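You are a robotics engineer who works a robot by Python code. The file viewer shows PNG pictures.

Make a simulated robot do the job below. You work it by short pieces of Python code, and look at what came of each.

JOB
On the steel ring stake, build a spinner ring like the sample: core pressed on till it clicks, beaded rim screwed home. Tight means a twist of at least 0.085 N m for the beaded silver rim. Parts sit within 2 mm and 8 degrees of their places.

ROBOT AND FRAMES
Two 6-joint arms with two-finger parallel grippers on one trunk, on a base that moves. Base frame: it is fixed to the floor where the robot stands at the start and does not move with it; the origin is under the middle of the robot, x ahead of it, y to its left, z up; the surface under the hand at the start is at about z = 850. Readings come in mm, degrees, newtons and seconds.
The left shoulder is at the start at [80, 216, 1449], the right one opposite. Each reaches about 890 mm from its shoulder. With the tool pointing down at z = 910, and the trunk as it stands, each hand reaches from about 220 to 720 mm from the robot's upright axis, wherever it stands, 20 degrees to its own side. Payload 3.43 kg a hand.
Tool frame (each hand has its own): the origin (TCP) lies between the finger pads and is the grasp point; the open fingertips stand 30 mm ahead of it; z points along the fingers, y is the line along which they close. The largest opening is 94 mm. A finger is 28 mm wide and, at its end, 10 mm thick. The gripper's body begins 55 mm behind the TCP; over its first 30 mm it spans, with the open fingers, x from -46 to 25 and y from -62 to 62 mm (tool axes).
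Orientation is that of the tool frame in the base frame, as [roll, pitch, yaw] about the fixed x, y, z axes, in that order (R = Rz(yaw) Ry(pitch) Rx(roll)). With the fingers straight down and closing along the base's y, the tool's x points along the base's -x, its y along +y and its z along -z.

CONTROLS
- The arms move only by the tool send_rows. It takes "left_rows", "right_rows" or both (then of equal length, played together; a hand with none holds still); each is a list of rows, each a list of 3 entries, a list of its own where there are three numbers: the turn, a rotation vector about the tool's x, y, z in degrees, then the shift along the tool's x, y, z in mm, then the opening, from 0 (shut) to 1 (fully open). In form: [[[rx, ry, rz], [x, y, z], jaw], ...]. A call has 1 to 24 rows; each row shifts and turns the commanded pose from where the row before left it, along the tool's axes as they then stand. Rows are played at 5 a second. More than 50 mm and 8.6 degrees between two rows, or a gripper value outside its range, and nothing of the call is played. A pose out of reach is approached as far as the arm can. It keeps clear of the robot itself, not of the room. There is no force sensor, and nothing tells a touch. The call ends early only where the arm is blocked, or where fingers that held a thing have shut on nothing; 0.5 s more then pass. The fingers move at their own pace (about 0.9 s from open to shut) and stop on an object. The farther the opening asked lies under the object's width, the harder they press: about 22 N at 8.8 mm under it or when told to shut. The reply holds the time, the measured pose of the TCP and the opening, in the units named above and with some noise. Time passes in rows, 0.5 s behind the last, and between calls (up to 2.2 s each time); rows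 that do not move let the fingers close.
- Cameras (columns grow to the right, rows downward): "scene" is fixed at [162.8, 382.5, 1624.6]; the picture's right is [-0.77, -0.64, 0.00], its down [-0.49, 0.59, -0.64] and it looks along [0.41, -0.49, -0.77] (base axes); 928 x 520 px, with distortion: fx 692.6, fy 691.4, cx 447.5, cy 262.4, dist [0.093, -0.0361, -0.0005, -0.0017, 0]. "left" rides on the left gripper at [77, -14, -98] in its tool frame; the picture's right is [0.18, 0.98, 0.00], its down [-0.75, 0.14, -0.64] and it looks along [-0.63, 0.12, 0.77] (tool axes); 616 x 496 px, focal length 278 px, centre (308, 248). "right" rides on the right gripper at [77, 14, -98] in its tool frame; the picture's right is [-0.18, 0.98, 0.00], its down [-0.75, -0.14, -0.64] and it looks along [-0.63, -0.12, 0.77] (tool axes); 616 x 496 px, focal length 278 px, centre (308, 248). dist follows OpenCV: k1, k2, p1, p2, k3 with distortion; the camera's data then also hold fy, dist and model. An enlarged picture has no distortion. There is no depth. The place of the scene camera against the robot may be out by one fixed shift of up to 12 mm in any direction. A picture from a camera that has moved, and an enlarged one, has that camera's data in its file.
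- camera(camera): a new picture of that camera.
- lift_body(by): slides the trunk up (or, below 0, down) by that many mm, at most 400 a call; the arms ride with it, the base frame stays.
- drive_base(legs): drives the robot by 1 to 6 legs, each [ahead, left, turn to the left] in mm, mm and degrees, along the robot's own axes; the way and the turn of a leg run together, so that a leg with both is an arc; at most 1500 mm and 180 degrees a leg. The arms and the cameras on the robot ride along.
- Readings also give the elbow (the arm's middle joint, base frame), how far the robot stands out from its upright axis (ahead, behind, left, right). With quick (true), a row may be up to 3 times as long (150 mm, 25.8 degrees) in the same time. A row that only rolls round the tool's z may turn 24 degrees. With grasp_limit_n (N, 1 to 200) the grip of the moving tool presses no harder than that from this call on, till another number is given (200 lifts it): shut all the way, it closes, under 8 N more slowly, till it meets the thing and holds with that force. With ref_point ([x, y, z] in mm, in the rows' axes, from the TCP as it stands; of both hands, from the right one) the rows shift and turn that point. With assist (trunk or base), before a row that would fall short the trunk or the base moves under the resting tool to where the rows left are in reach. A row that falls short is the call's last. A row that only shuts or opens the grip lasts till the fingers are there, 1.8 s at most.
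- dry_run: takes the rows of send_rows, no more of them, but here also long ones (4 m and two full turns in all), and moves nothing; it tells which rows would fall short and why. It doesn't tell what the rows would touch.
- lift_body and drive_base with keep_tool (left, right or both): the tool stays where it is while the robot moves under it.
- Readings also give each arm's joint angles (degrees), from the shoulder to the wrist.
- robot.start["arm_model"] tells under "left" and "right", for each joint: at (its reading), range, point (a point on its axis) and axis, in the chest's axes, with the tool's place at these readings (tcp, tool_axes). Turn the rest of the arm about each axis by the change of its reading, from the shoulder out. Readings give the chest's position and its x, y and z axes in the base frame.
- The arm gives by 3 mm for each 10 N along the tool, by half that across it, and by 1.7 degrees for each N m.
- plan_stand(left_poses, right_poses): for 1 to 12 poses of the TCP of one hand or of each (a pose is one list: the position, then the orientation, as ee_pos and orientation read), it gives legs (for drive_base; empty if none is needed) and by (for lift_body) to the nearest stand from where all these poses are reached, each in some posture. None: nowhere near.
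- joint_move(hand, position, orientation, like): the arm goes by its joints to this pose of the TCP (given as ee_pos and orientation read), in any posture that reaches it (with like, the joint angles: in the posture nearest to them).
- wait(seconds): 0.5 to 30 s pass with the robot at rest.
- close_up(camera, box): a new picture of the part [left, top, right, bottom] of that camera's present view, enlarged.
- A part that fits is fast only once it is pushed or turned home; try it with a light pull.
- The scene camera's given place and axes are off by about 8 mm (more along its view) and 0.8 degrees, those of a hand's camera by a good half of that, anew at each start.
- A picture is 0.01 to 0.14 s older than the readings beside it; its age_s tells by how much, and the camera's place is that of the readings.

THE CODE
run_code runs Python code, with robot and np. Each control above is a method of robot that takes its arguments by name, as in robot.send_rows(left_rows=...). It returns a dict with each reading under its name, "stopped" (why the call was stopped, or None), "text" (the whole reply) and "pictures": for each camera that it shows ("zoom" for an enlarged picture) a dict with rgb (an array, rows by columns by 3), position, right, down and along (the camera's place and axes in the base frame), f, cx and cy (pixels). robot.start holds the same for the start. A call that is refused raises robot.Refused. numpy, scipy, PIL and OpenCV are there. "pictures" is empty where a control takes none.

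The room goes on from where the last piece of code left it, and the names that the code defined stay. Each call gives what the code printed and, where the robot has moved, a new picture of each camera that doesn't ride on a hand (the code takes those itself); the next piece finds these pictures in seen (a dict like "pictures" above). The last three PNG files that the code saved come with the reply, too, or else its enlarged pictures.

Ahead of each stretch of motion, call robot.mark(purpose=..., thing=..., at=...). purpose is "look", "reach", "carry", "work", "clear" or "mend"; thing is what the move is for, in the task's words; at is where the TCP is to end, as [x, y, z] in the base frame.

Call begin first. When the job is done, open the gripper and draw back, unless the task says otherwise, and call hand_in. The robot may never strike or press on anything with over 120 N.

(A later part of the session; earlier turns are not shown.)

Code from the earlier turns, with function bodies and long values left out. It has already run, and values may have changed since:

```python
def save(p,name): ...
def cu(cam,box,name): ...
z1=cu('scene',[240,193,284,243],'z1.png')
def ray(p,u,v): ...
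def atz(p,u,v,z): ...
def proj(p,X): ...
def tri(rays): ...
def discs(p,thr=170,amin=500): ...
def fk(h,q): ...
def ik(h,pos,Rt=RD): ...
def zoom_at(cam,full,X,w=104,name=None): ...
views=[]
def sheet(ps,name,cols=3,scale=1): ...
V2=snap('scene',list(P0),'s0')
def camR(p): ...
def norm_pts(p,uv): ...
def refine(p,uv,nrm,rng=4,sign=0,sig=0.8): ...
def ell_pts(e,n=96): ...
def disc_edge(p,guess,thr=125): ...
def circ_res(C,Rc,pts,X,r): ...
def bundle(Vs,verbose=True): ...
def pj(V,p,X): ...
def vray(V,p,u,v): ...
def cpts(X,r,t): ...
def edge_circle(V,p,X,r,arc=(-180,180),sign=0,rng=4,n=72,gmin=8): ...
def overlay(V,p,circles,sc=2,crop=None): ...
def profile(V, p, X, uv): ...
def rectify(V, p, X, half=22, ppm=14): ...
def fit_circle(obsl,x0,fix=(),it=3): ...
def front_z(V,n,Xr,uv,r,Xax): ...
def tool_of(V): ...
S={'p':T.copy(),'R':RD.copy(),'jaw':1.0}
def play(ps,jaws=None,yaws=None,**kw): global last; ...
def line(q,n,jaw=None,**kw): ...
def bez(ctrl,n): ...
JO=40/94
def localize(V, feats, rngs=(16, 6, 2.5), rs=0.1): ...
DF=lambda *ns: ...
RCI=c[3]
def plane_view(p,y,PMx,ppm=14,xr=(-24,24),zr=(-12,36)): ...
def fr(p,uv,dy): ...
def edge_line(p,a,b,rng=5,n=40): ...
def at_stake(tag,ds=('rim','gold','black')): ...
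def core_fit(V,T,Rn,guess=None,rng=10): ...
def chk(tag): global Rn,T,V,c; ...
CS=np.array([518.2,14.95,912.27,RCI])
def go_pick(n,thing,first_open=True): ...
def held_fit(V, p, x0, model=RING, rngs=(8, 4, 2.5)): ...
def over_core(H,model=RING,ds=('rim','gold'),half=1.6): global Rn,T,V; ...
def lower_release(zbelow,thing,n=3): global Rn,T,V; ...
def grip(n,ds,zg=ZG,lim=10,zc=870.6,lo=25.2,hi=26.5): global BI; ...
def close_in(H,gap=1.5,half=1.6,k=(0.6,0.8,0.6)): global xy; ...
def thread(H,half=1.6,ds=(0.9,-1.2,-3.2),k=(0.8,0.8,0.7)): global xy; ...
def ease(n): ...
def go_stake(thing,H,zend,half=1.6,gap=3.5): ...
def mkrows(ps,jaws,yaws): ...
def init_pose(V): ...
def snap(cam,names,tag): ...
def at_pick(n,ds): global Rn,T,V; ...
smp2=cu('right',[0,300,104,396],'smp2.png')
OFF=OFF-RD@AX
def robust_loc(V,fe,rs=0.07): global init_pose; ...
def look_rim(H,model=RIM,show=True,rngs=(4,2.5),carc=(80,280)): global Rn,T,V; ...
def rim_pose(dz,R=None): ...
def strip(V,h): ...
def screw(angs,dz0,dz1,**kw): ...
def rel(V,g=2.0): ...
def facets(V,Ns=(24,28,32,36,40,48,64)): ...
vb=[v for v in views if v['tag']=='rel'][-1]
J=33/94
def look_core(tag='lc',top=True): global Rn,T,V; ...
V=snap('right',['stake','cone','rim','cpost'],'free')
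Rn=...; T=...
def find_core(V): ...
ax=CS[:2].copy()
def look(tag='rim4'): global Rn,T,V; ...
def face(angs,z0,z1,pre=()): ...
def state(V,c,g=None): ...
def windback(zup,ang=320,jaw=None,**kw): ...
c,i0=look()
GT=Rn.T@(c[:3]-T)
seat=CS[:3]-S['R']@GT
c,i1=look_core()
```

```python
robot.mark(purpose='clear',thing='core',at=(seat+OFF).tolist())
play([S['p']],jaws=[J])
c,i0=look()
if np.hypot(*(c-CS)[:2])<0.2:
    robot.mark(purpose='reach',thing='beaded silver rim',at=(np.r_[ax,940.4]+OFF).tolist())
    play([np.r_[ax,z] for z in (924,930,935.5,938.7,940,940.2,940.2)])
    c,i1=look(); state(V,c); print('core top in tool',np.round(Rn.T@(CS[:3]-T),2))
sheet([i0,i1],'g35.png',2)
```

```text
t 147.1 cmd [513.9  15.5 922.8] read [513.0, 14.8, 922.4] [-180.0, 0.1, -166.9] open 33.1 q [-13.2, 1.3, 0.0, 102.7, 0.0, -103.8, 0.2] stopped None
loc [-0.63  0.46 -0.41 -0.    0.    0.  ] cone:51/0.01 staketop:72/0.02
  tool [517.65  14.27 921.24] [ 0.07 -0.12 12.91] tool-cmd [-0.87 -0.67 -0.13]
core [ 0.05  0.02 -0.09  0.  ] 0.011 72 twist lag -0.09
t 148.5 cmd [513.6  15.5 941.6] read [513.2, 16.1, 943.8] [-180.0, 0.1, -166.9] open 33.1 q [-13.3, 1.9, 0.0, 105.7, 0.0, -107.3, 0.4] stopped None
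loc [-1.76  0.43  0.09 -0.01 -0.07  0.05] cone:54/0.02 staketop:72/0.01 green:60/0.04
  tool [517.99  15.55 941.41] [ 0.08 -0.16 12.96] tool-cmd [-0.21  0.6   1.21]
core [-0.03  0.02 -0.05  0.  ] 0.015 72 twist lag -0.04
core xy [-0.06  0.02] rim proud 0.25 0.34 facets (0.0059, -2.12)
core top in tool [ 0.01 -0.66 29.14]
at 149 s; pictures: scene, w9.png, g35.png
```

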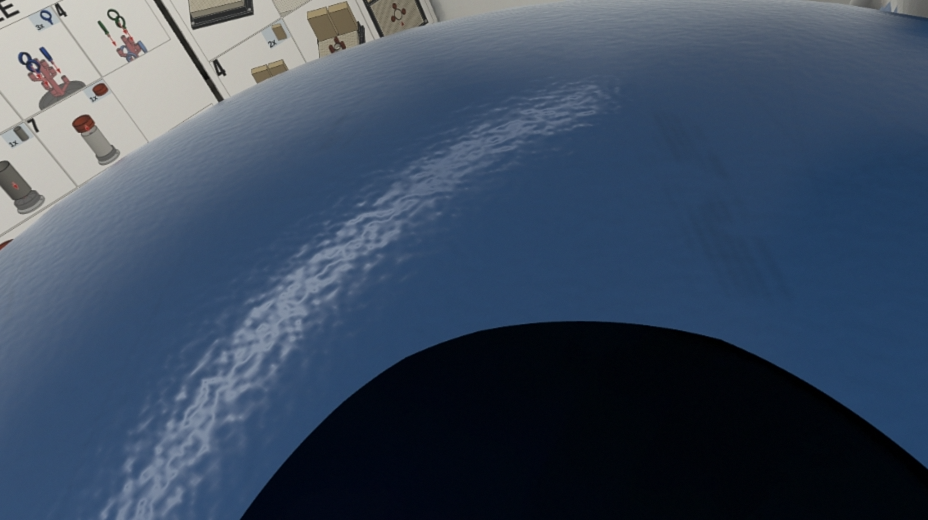

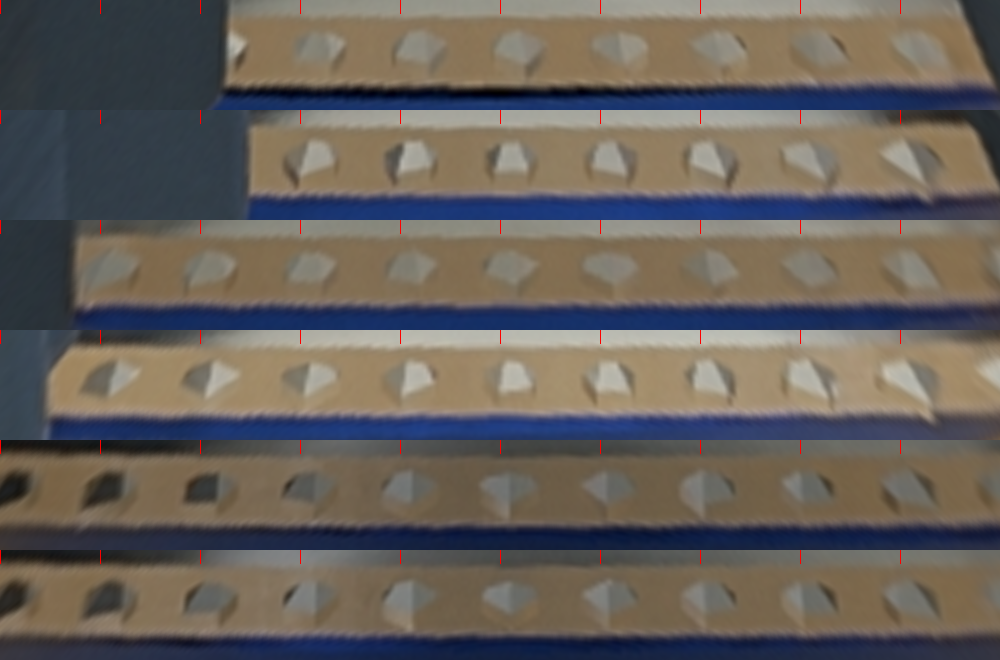

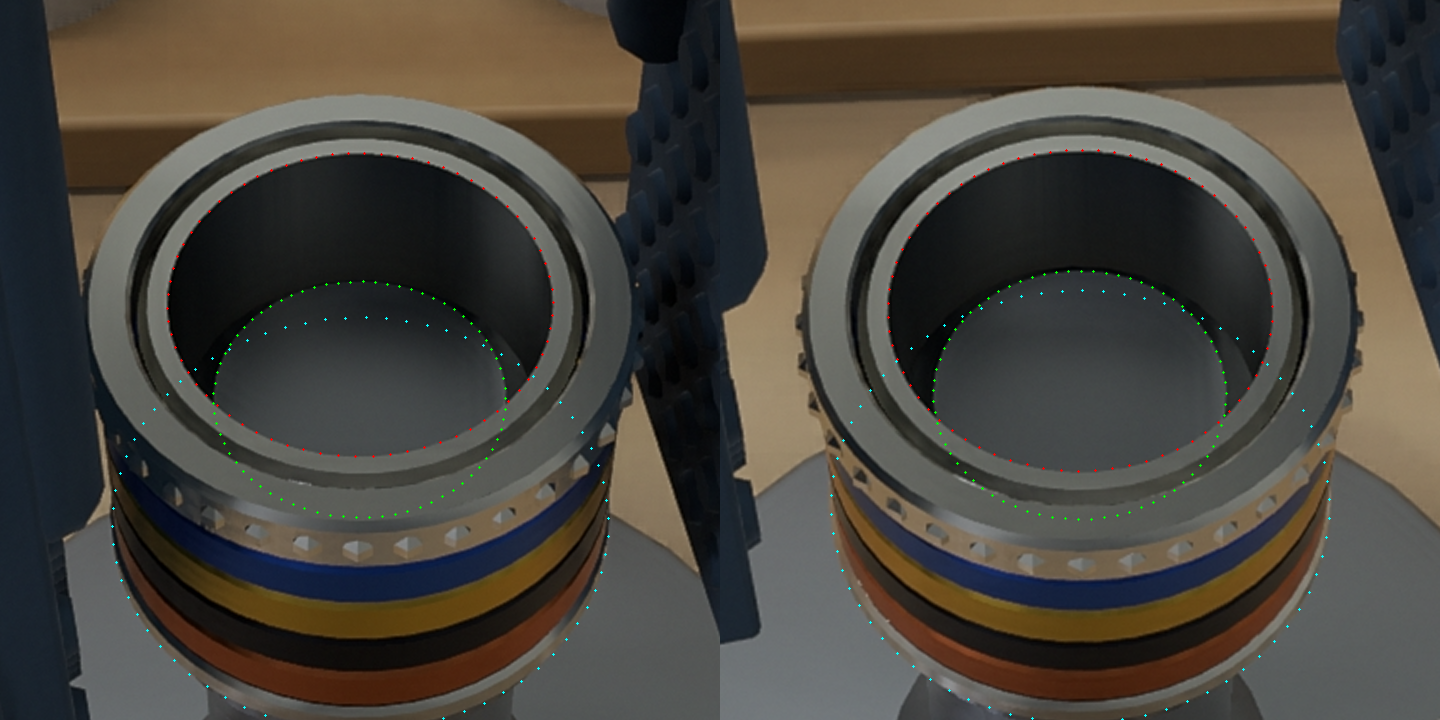

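```python
q=S['p']+[0.12,-0.5,-0.5]
play([q]*5)
c,i1=look(); print('core top in tool',np.round(Rn.T@(CS[:3]-T),2)); sheet([i1],'g36.png',1)
```

```text
t 149.6 cmd [513.7  15.  941.1] read [514.0, 16.9, 942.1] [-180.0, 0.1, -166.9] open 33.1 q [-13.3, 1.7, 0.0, 105.6, 0.0, -107.1, 0.3] stopped None
loc [-0.99  0.62 -1.05  0.03 -0.12 -0.01] cone:53/0.02 staketop:72/0.01 green:51/0.03
  tool [517.42  14.88 940.14] [ 0.06 -0.13 12.95] tool-cmd [-0.9   0.43  0.44]
core [-0.03  0.04 -0.05  0.  ] 0.013 72 twist lag -0.05
core top in tool [-0.71 -0.12 27.87]
at 150 s; pictures: scene, g36.png
```

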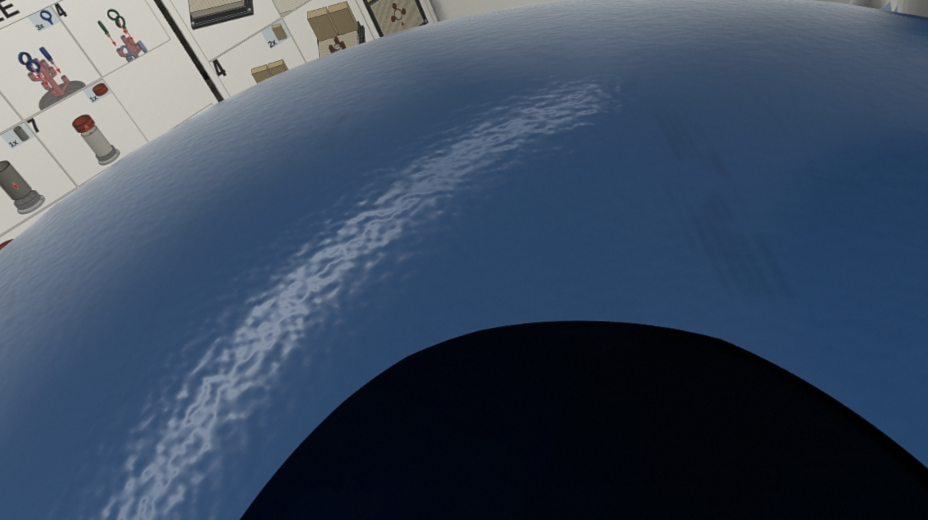

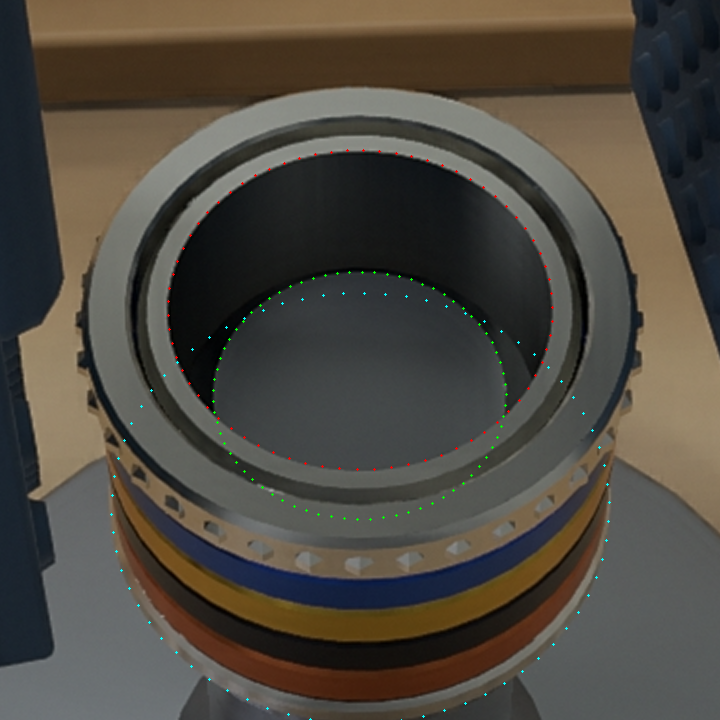

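```python
q=S['p']+[0.5,0.1,0.15]
play([q]*5)
c,i1=look(); print('core top in tool',np.round(Rn.T@(CS[:3]-T),2)); sheet([i1],'g37.png',1)
```

```text
t 150.7 cmd [514.2  15.1 941.2] read [514.0, 14.9, 943.5] [-180.0, 0.1, -166.9] open 33.1 q [-13.3, 1.8, 0.0, 105.7, 0.0, -107.3, 0.3] stopped None
loc [-0.38  0.56 -0.84  0.02  0.03  0.08] cone:54/0.02 staketop:72/0.02 green:55/0.03
  tool [517.65  14.92 940.85] [ 0.05 -0.15 12.95] tool-cmd [-1.17  0.37  1.  ]
core [-0.02  0.05 -0.06  0.  ] 0.013 72 twist lag -0.05
core top in tool [-0.46 -0.11 28.58]
at 151 s; pictures: scene, g37.png
```

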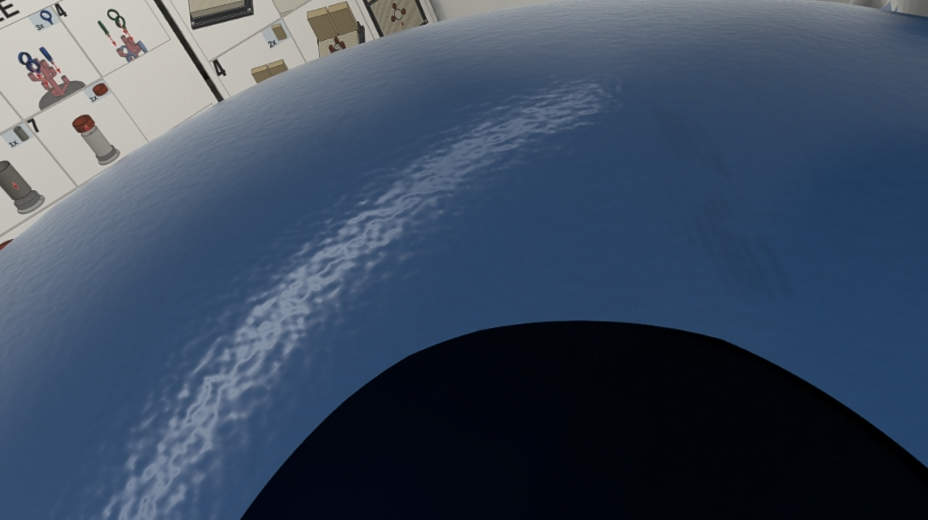

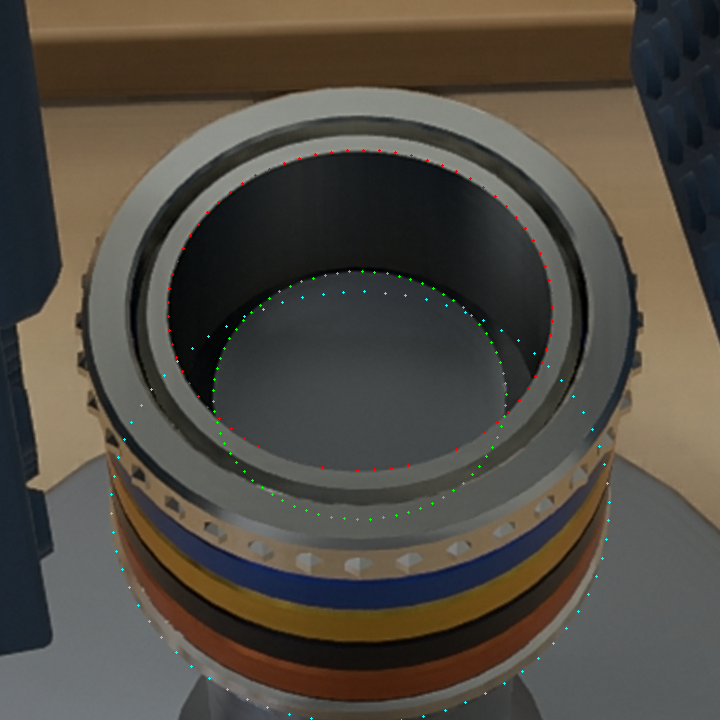

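```python
robot.mark(purpose='work',thing='beaded silver rim',at=(S['p']+OFF).tolist())
play([S['p']],jaws=[0],grasp_limit_n=4)
c,i0=look(); print('core top in tool',np.round(Rn.T@(CS[:3]-T),2)); wstrips=[]; state(V,c)
def roll(angs,**kw): play([S['p']]*len(angs),yaws=angs,**kw)
if np.hypot(*(c-CS)[:2])<0.2:
    roll([2,3,3,3,2])
    c,i1=look(); print('core top in tool',np.round(Rn.T@(CS[:3]-T),2)); state(V,c)
sheet([i0,i1],'g38.png',2); sheet(wstrips,'ww1.png',1)
```

```text
t 152.2 cmd [514.2  15.1 941.2] read [514.2, 14.8, 943.3] [-180.0, 0.0, -167.0] open 26.4 q [-13.2, 1.9, 0.0, 105.5, 0.0, -107.3, 0.3] stopped None
loc [-0.42  0.51 -0.85  0.02  0.04  0.08] cone:59/0.02 staketop:72/0.02 green:54/0.03
  tool [517.88  14.88 940.74] [ 0.03 -0.07 12.93] tool-cmd [-0.94  0.33  0.89]
core [-0.03  0.04 -0.05  0.  ] 0.014 71 twist lag -0.07
core top in tool [-0.29 -0.01 28.47]
core xy [-0.07  0.04] rim proud 0.26 0.33 facets (0.0086, -1.58)
t 153.5 cmd [514.2  15.1 941.2] read [514.1, 16.6, 940.9] [-180.0, 0.1, -179.8] open 26.8 q [-13.3, 2.0, 0.0, 105.3, -0.1, -107.3, 13.1] stopped None
loc [ 0.04 -0.7  -0.7   0.04  0.02  0.11] cone:56/0.02 staketop:72/0.01 prim:64/0.04 pgold:43/0.04 pblack:33/0.03
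  tool [518.63  14.9  940.44] [-0.03 -0.03  0.17] tool-cmd [-0.19  0.35  0.59]
core [-0.04  0.03 -0.04  0.  ] 0.014 72 twist lag 0.17
core top in tool [ 0.45  0.07 28.17]
core xy [-0.06  0.04] rim proud 0.25 0.29 facets (0.0102, -1.52)
at 153 s; pictures: scene, w2.png, g38.png, ww1.png
```

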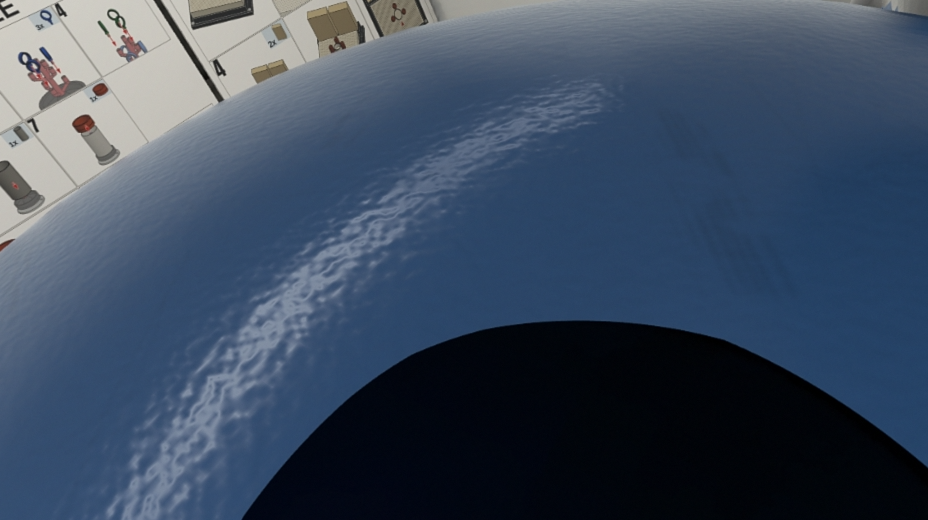

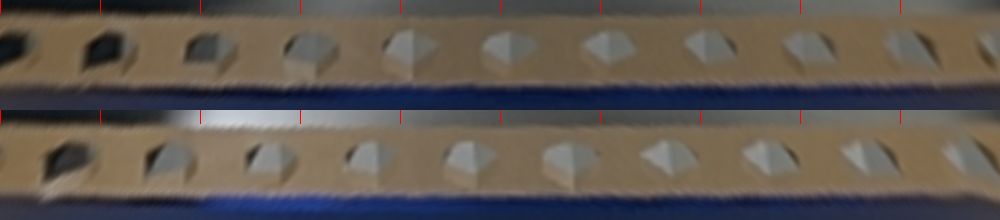

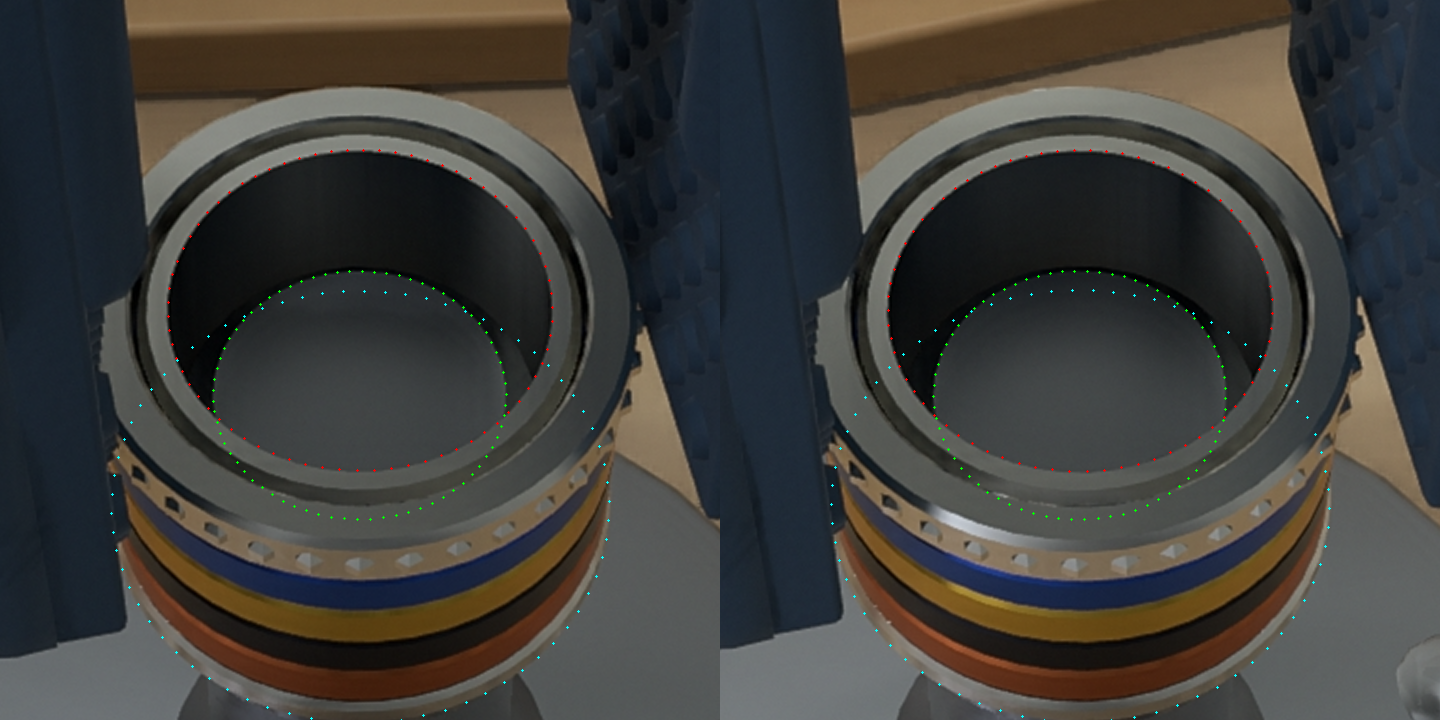

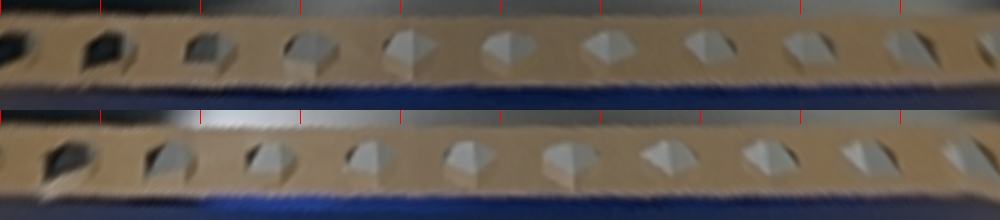

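```python
roll([0,0,2,3,3,3,2],grasp_limit_n=6.5)
c,i0=look(); print('core top in tool',np.round(Rn.T@(CS[:3]-T),2)); state(V,c)
sheet([i0],'g39.png',1); sheet(wstrips,'ww2.png',1)
```

```text
t 155.7 cmd [514.2  15.1 941.2] read [514.2, 16.5, 940.9] [-179.7, -0.1, 167.1] open 26.2 q [-13.3, 2.1, 0.0, 105.2, -0.2, -107.5, 26.2] stopped None
loc [-0.5  -1.08 -0.57 -0.    0.   -0.1 ] cone:53/0.02 staketop:72/0.02 prim:39/0.04 pcpost:47/0.02 pgold:72/0.02
  tool [518.83  14.86 940.3 ] [ -0.23   0.1  -12.88] tool-cmd [0.01 0.31 0.45]
core [ 0.    0.01 -0.12  0.  ] 0.012 72 twist lag 0.12
core top in tool [ 0.6   0.06 28.03]
core xy [-0.07  0.04] rim proud 0.3 0.16 facets (0.0068, -1.77)
at 156 s; pictures: scene, w3.png, g39.png, ww2.png
```

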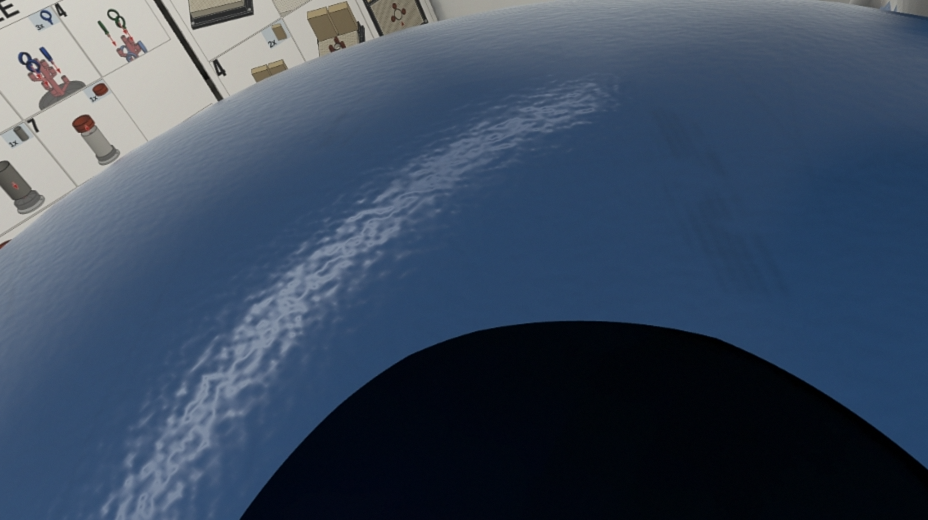

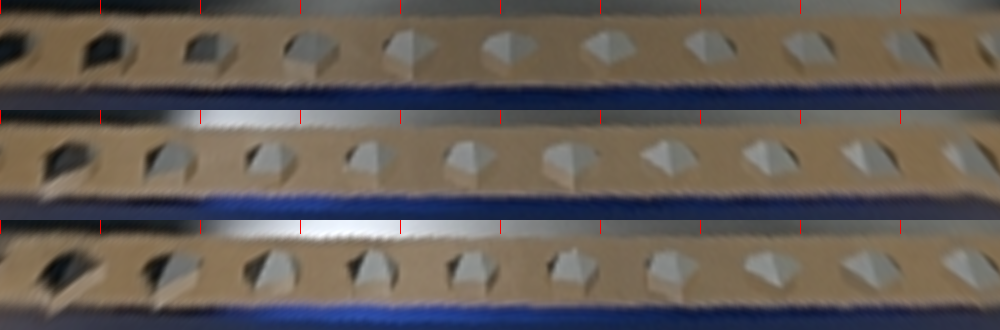

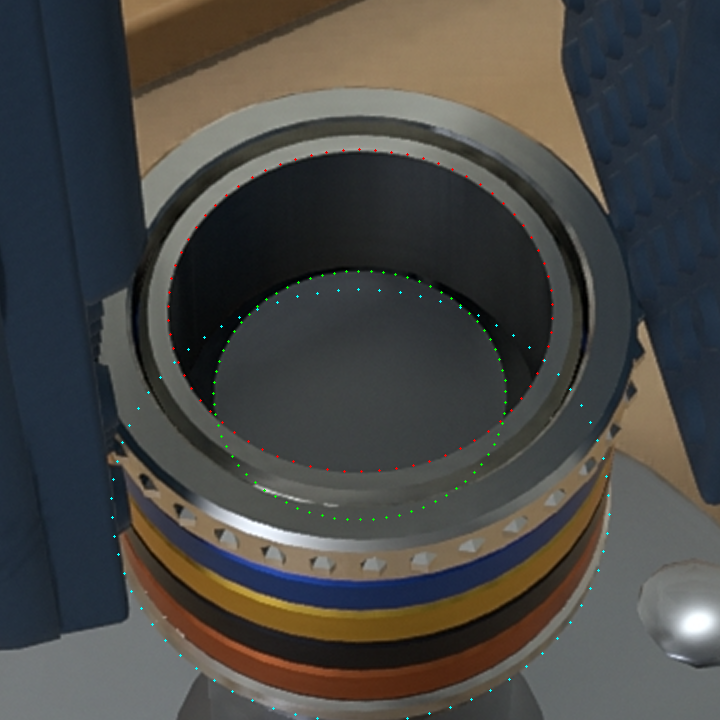

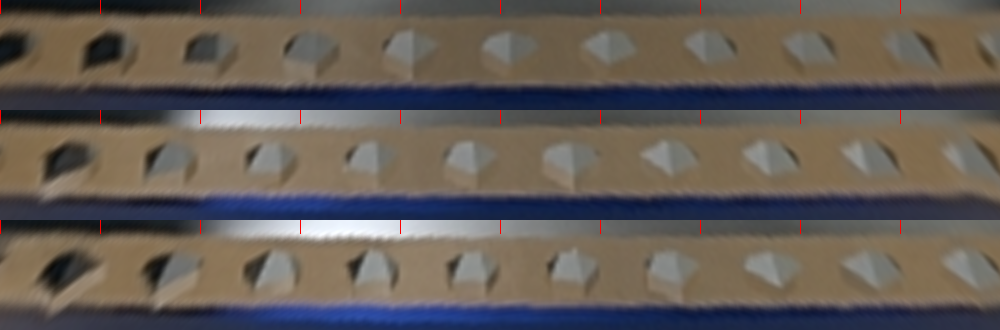

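```python
roll([2,3,3,3,2])
c,i0=look(); print('core top in tool',np.round(Rn.T@(CS[:3]-T),2)); state(V,c)
sheet([i0],'g40.png',1); sheet(wstrips,'ww3.png',1)
```

```text
t 157.6 cmd [514.2  15.1 941.2] read [514.3, 16.5, 940.9] [-179.9, 0.3, 153.9] open 26.2 q [-13.3, 1.9, 0.0, 105.4, -0.2, -107.1, 39.3] stopped None
loc [-0.86 -0.13 -0.71 -0.02  0.01  0.01] cone:68/0.02 staketop:72/0.02 pcpost:72/0.03 pgold:72/0.03 green:71/0.03
  tool [518.9   14.88 940.31] [ -0.03  -0.24 -26.07] tool-cmd [0.08 0.33 0.46]
core [ 0.32  0.22 -0.16  0.  ] 0.008 64 twist lag -0.07
core top in tool [ 0.78 -0.26 28.04]
core xy [0.24 0.28] rim proud 0.29 0.14 facets (0.0095, 0.35)
at 158 s; pictures: scene, w4.png, g40.png, ww3.png
```

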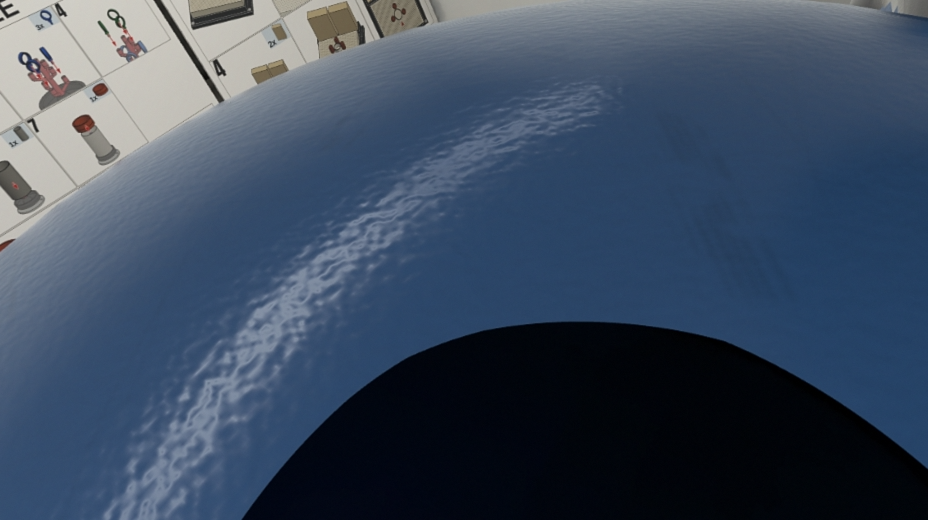

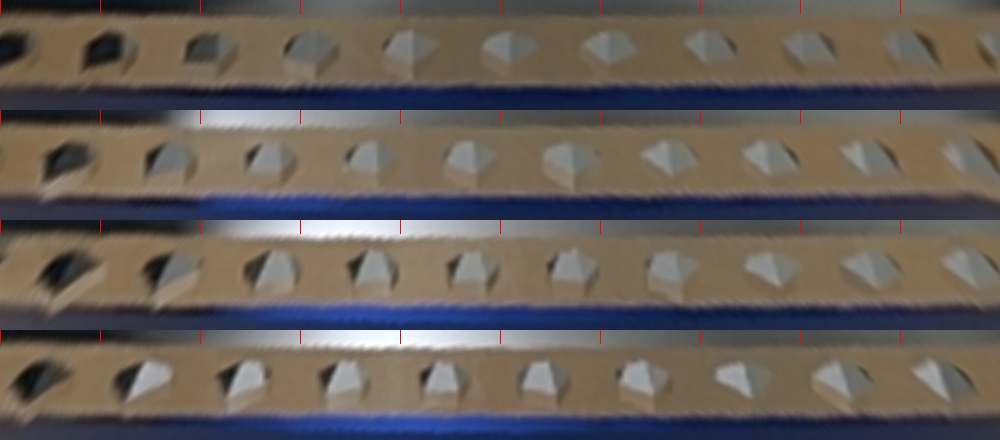

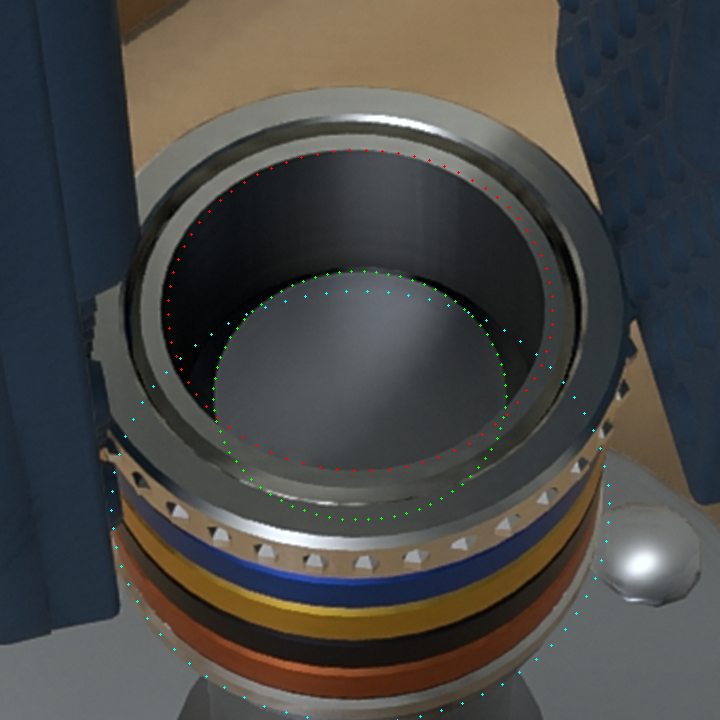

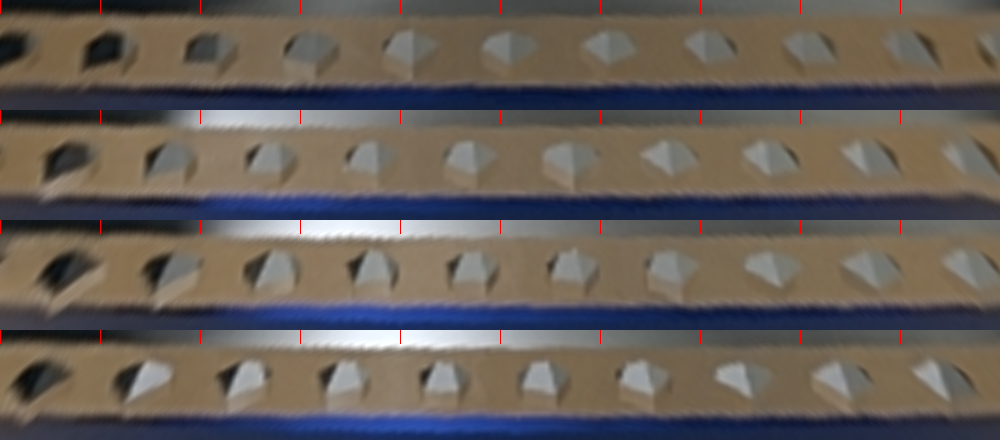

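```python
Vs_=[v for v in views if v['tag']=='rim' and 'coretop' in v['e'] and 'black' in v['z']][0]
print(np.allclose(Vs_['full']['position'],smp2['position']))
ims=[]
X,e=tri([vray(V2,z1,448,131),vray(Vs_,smp2,135,365)]);print(X,e)
ct,e,n=fit_circle([(V2,z1,(-100,100),0,2.5),(V2,z1,(110,250),-1,3),(Vs_,smp2,(-100,100),0,4)],np.r_[X,13.16],fix=(3,),it=5);print('rim top',ct,e,n)
for v,p in ((V2,z1),(Vs_,smp2)):
    Vv,pv=rectify(v,p,ct[:3]-[0,0,8],18,26)
    ims.append(overlay(Vv,pv,[ct,[ct[0],ct[1],ct[2]-3.29,13.49],[ct[0],ct[1],ct[2]-0.27-16.86,13.06],[ct[0],ct[1],ct[2]-0.27,RCI]],1))
    print('rim bottom',fit_circle([(v,p,(-50,50),0,4)],[ct[0],ct[1],ct[2]-3.29,13.49],fix=(0,1,3))[0][2]-ct[2],'flange bottom edge',fit_circle([(v,p,(-50,50),0,4)],[ct[0],ct[1],ct[2]-18.9,13.49],fix=(0,1,3))[0][2]-ct[2])
print('mine: flange bottom edge',[round(fit_circle([(v,v['z']['stake'],(-50,50),0,4)],[CS[0],CS[1],893.55,13.49],fix=(0,1,3))[0][2],2) for v in (vb,views[-3],views[-2])])
sheet(ims,'g41.png',2)
_=robot.camera(camera='right')
```

```text
True
[793.51426926  30.49493906 917.92161006] [0.21, 0.21]
rim top [793.55158429  30.87726131 918.04810172  13.16      ] 0.045 196
rim bottom -3.257575249104093 flange bottom edge -18.57303604276308
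rim bottom -3.24143845901051 flange bottom edge -18.650416170896165
mine: flange bottom edge [np.float64(894.03), np.float64(893.98), np.float64(893.99)]
at 158 s; pictures: g41.png
```

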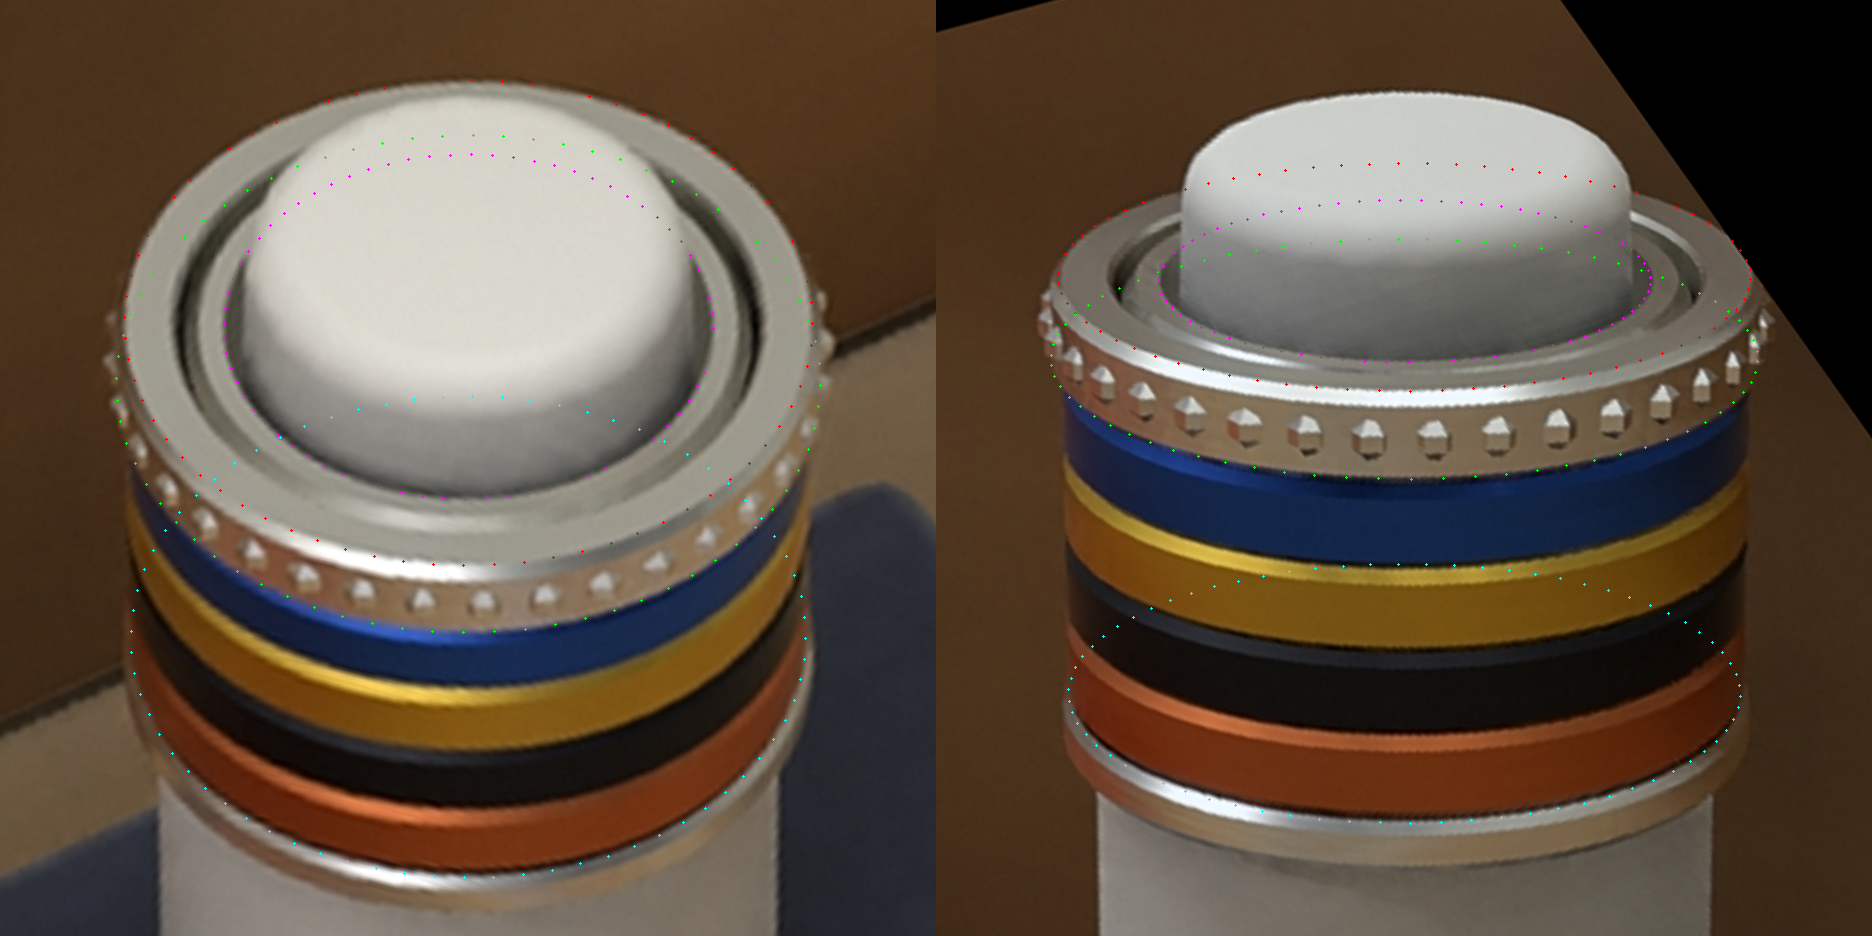

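```python
print(S, OFF, CS, ax, J, JO)
c,img=look()
print(c, T)
```

```text
{'p': array([518.82,  14.55, 939.85]), 'R': array([[-0.89879405,  0.43837115,  0.        ],
       [ 0.43837115,  0.89879405,  0.        ],
       [ 0.        ,  0.        , -1.        ]]), 'jaw': 0.0} [-4.6   0.57  1.4 ] [518.2        14.95      912.27        9.3533702] [518.2   14.95] 0.35106382978723405 0.425531914893617
loc [-0.85 -0.13 -0.7  -0.02  0.01  0.01] cone:70/0.02 staketop:72/0.02 pcpost:72/0.03 pgold:72/0.03 green:71/0.03
  tool [518.9   14.88 940.31] [ -0.03  -0.24 -26.07] tool-cmd [0.08 0.33 0.46]
core [ 0.33  0.21 -0.16  0.  ] 0.008 65 twist lag -0.07
[518.52662091  15.16429386 912.10567044   9.3533702 ] [518.90333627  14.87744757 940.31357412]
at 158 s; pictures: 808_zoom.png, 809_zoom.png, 810_zoom.png
```

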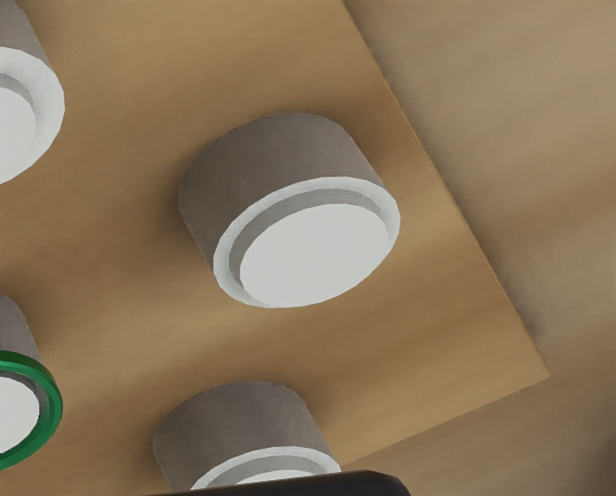

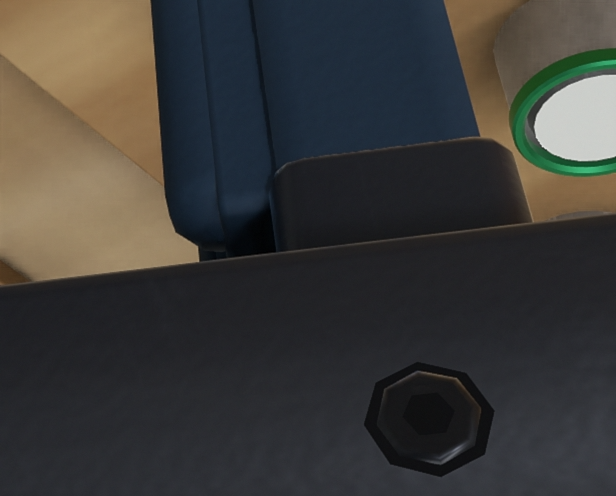

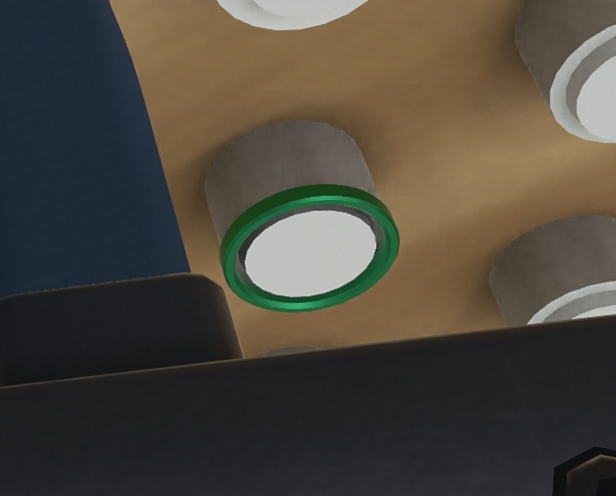

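```python
robot.mark(purpose='mend',thing='core',at=[float(x) for x in np.r_[ax,924]+OFF])
p0=S['p'].copy()
ps=[p0]+[np.r_[ax,z] for z in (937,932,927.5,924.8,924,924)]
play(ps,jaws=[J]*7,yaws=[0,-6,-8.4,-8.4,-8.4,-7.8,0])
c,img=look(); sheet([img],'fin_a.png',1)
```

```text
t 160.2 cmd [513.6  15.5 925.4] read [515.1, 17.3, 924.8] [180.0, 0.0, -167.0] open 31.9 q [-13.5, 1.6, 0.0, 102.9, 0.0, -104.5, 0.5] stopped None
loc [-1.01 -1.64 -1.7  -0.   -0.   -0.01] cone:49/0.02 staketop:72/0.01
  tool [518.41  16.26 924.53] [ 0.    0.05 12.86] tool-cmd [0.21 1.31 0.53]
core [ 0.44  0.23 -0.24  0.  ] 0.011 71 twist lag -0.14
at 160 s; pictures: scene, fin_a.png
```

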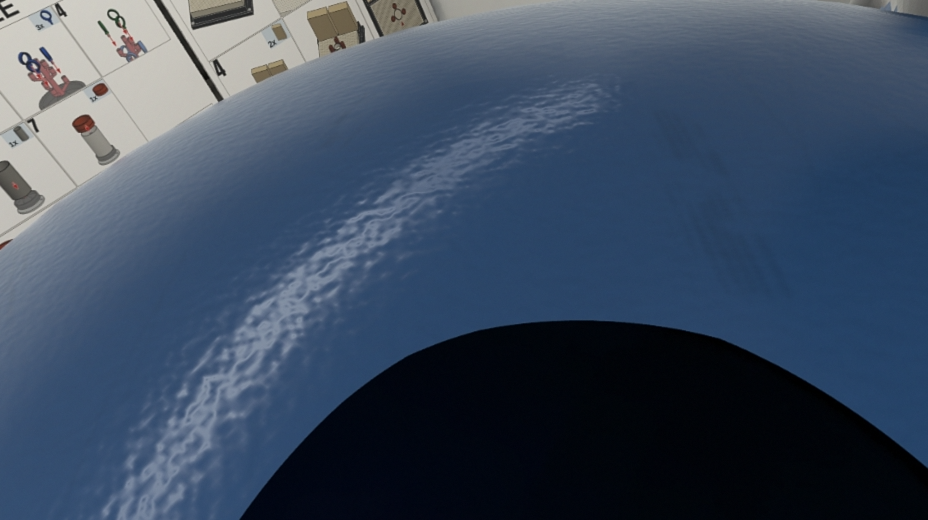

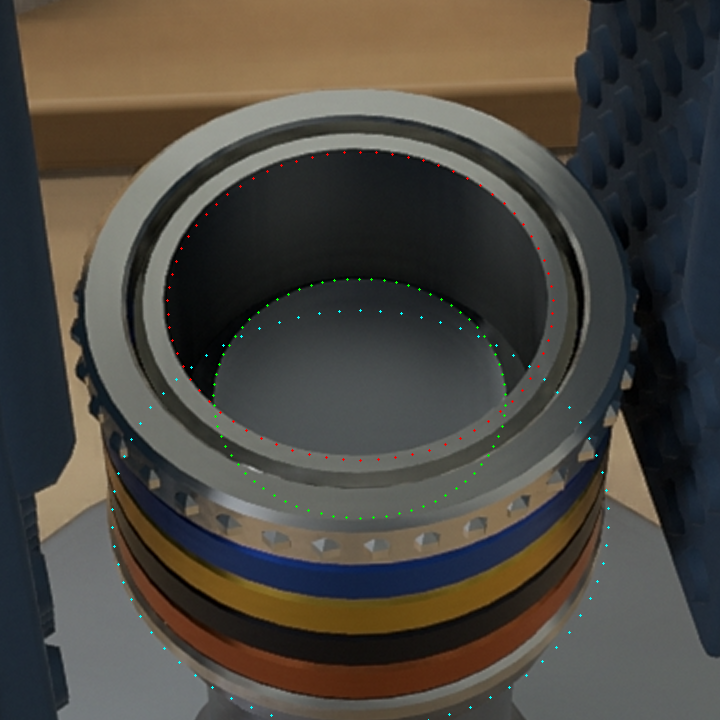

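```python
q=S['p']+[0.1,-1.1,0]
play([q,q],jaws=[J,0],grasp_limit_n=22)
c,img=look(); GT=Rn.T@(c[:3]-T); seat=CS[:3]-S['R']@GT
print(GT,seat)
sheet([img],'fin_b.png',1)
```

```text
t 161.1 cmd [513.7  14.4 925.4] read [513.1, 15.3, 926.1] [-179.9, 0.0, -167.1] open 26.0 q [-13.3, 1.5, 0.0, 103.0, 0.0, -104.5, 0.3] stopped None
loc [-1.21  0.38  0.38  0.03  0.    0.  ] cone:53/0.02 staketop:72/0.02
  tool [518.05  14.93 924.62] [-0.04 -0.03 12.8 ] tool-cmd [-0.25  1.08  0.62]
core [-0.07  0.05  0.02  0.  ] 0.013 71 twist lag -0.2
[-0.09567681  0.05198855 12.32052517] [518.11847026  14.87782132 924.59052517]
at 161 s; pictures: scene, fin_b.png
```

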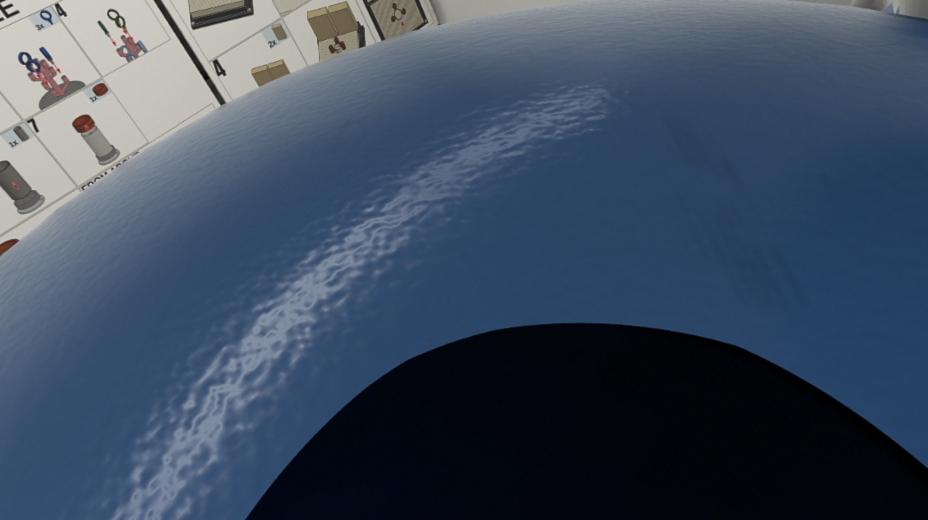

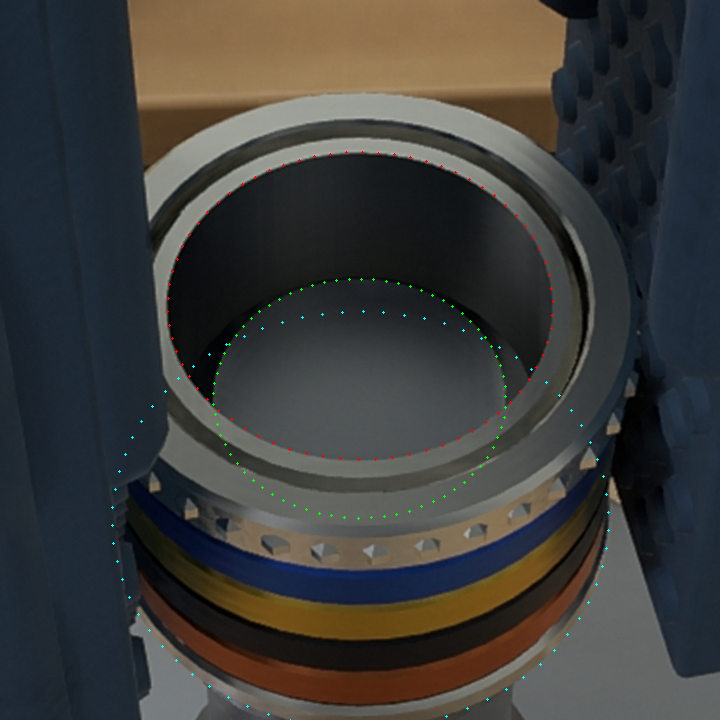

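```python
robot.mark(purpose='mend',thing='core',at=[float(x) for x in seat+[0,0,4.5]+OFF])
ds=(3,12,22,28,29,26,20,15,11,8,6,5,4.5,4.5)
play([seat+[0,-0.3,d] for d in ds])
c,img=look_core(); sheet([img],'fin_c.png',1)
```

```text
t 164.4 cmd [513.5  15.1 930.5] read [513.4, 15.8, 930.3] [-179.9, 0.0, -167.0] open 26.0 q [-13.4, 1.5, 0.0, 103.8, -0.1, -105.3, 0.5] stopped None
loc [-1.17 -0.51 -0.52  0.05  0.   -0.  ] cone:52/0.02 staketop:51/0.02
  tool [517.27  15.61 928.82] [-0.06 -0.02 12.93] tool-cmd [-0.85  1.03 -0.27]
core top [-0.79  0.72  4.17] 0.014 72 by grip [-0.84  0.72  4.23]
flange [-0.7   0.71] 0.017 64
at 164 s; pictures: scene, fin_c.png
```

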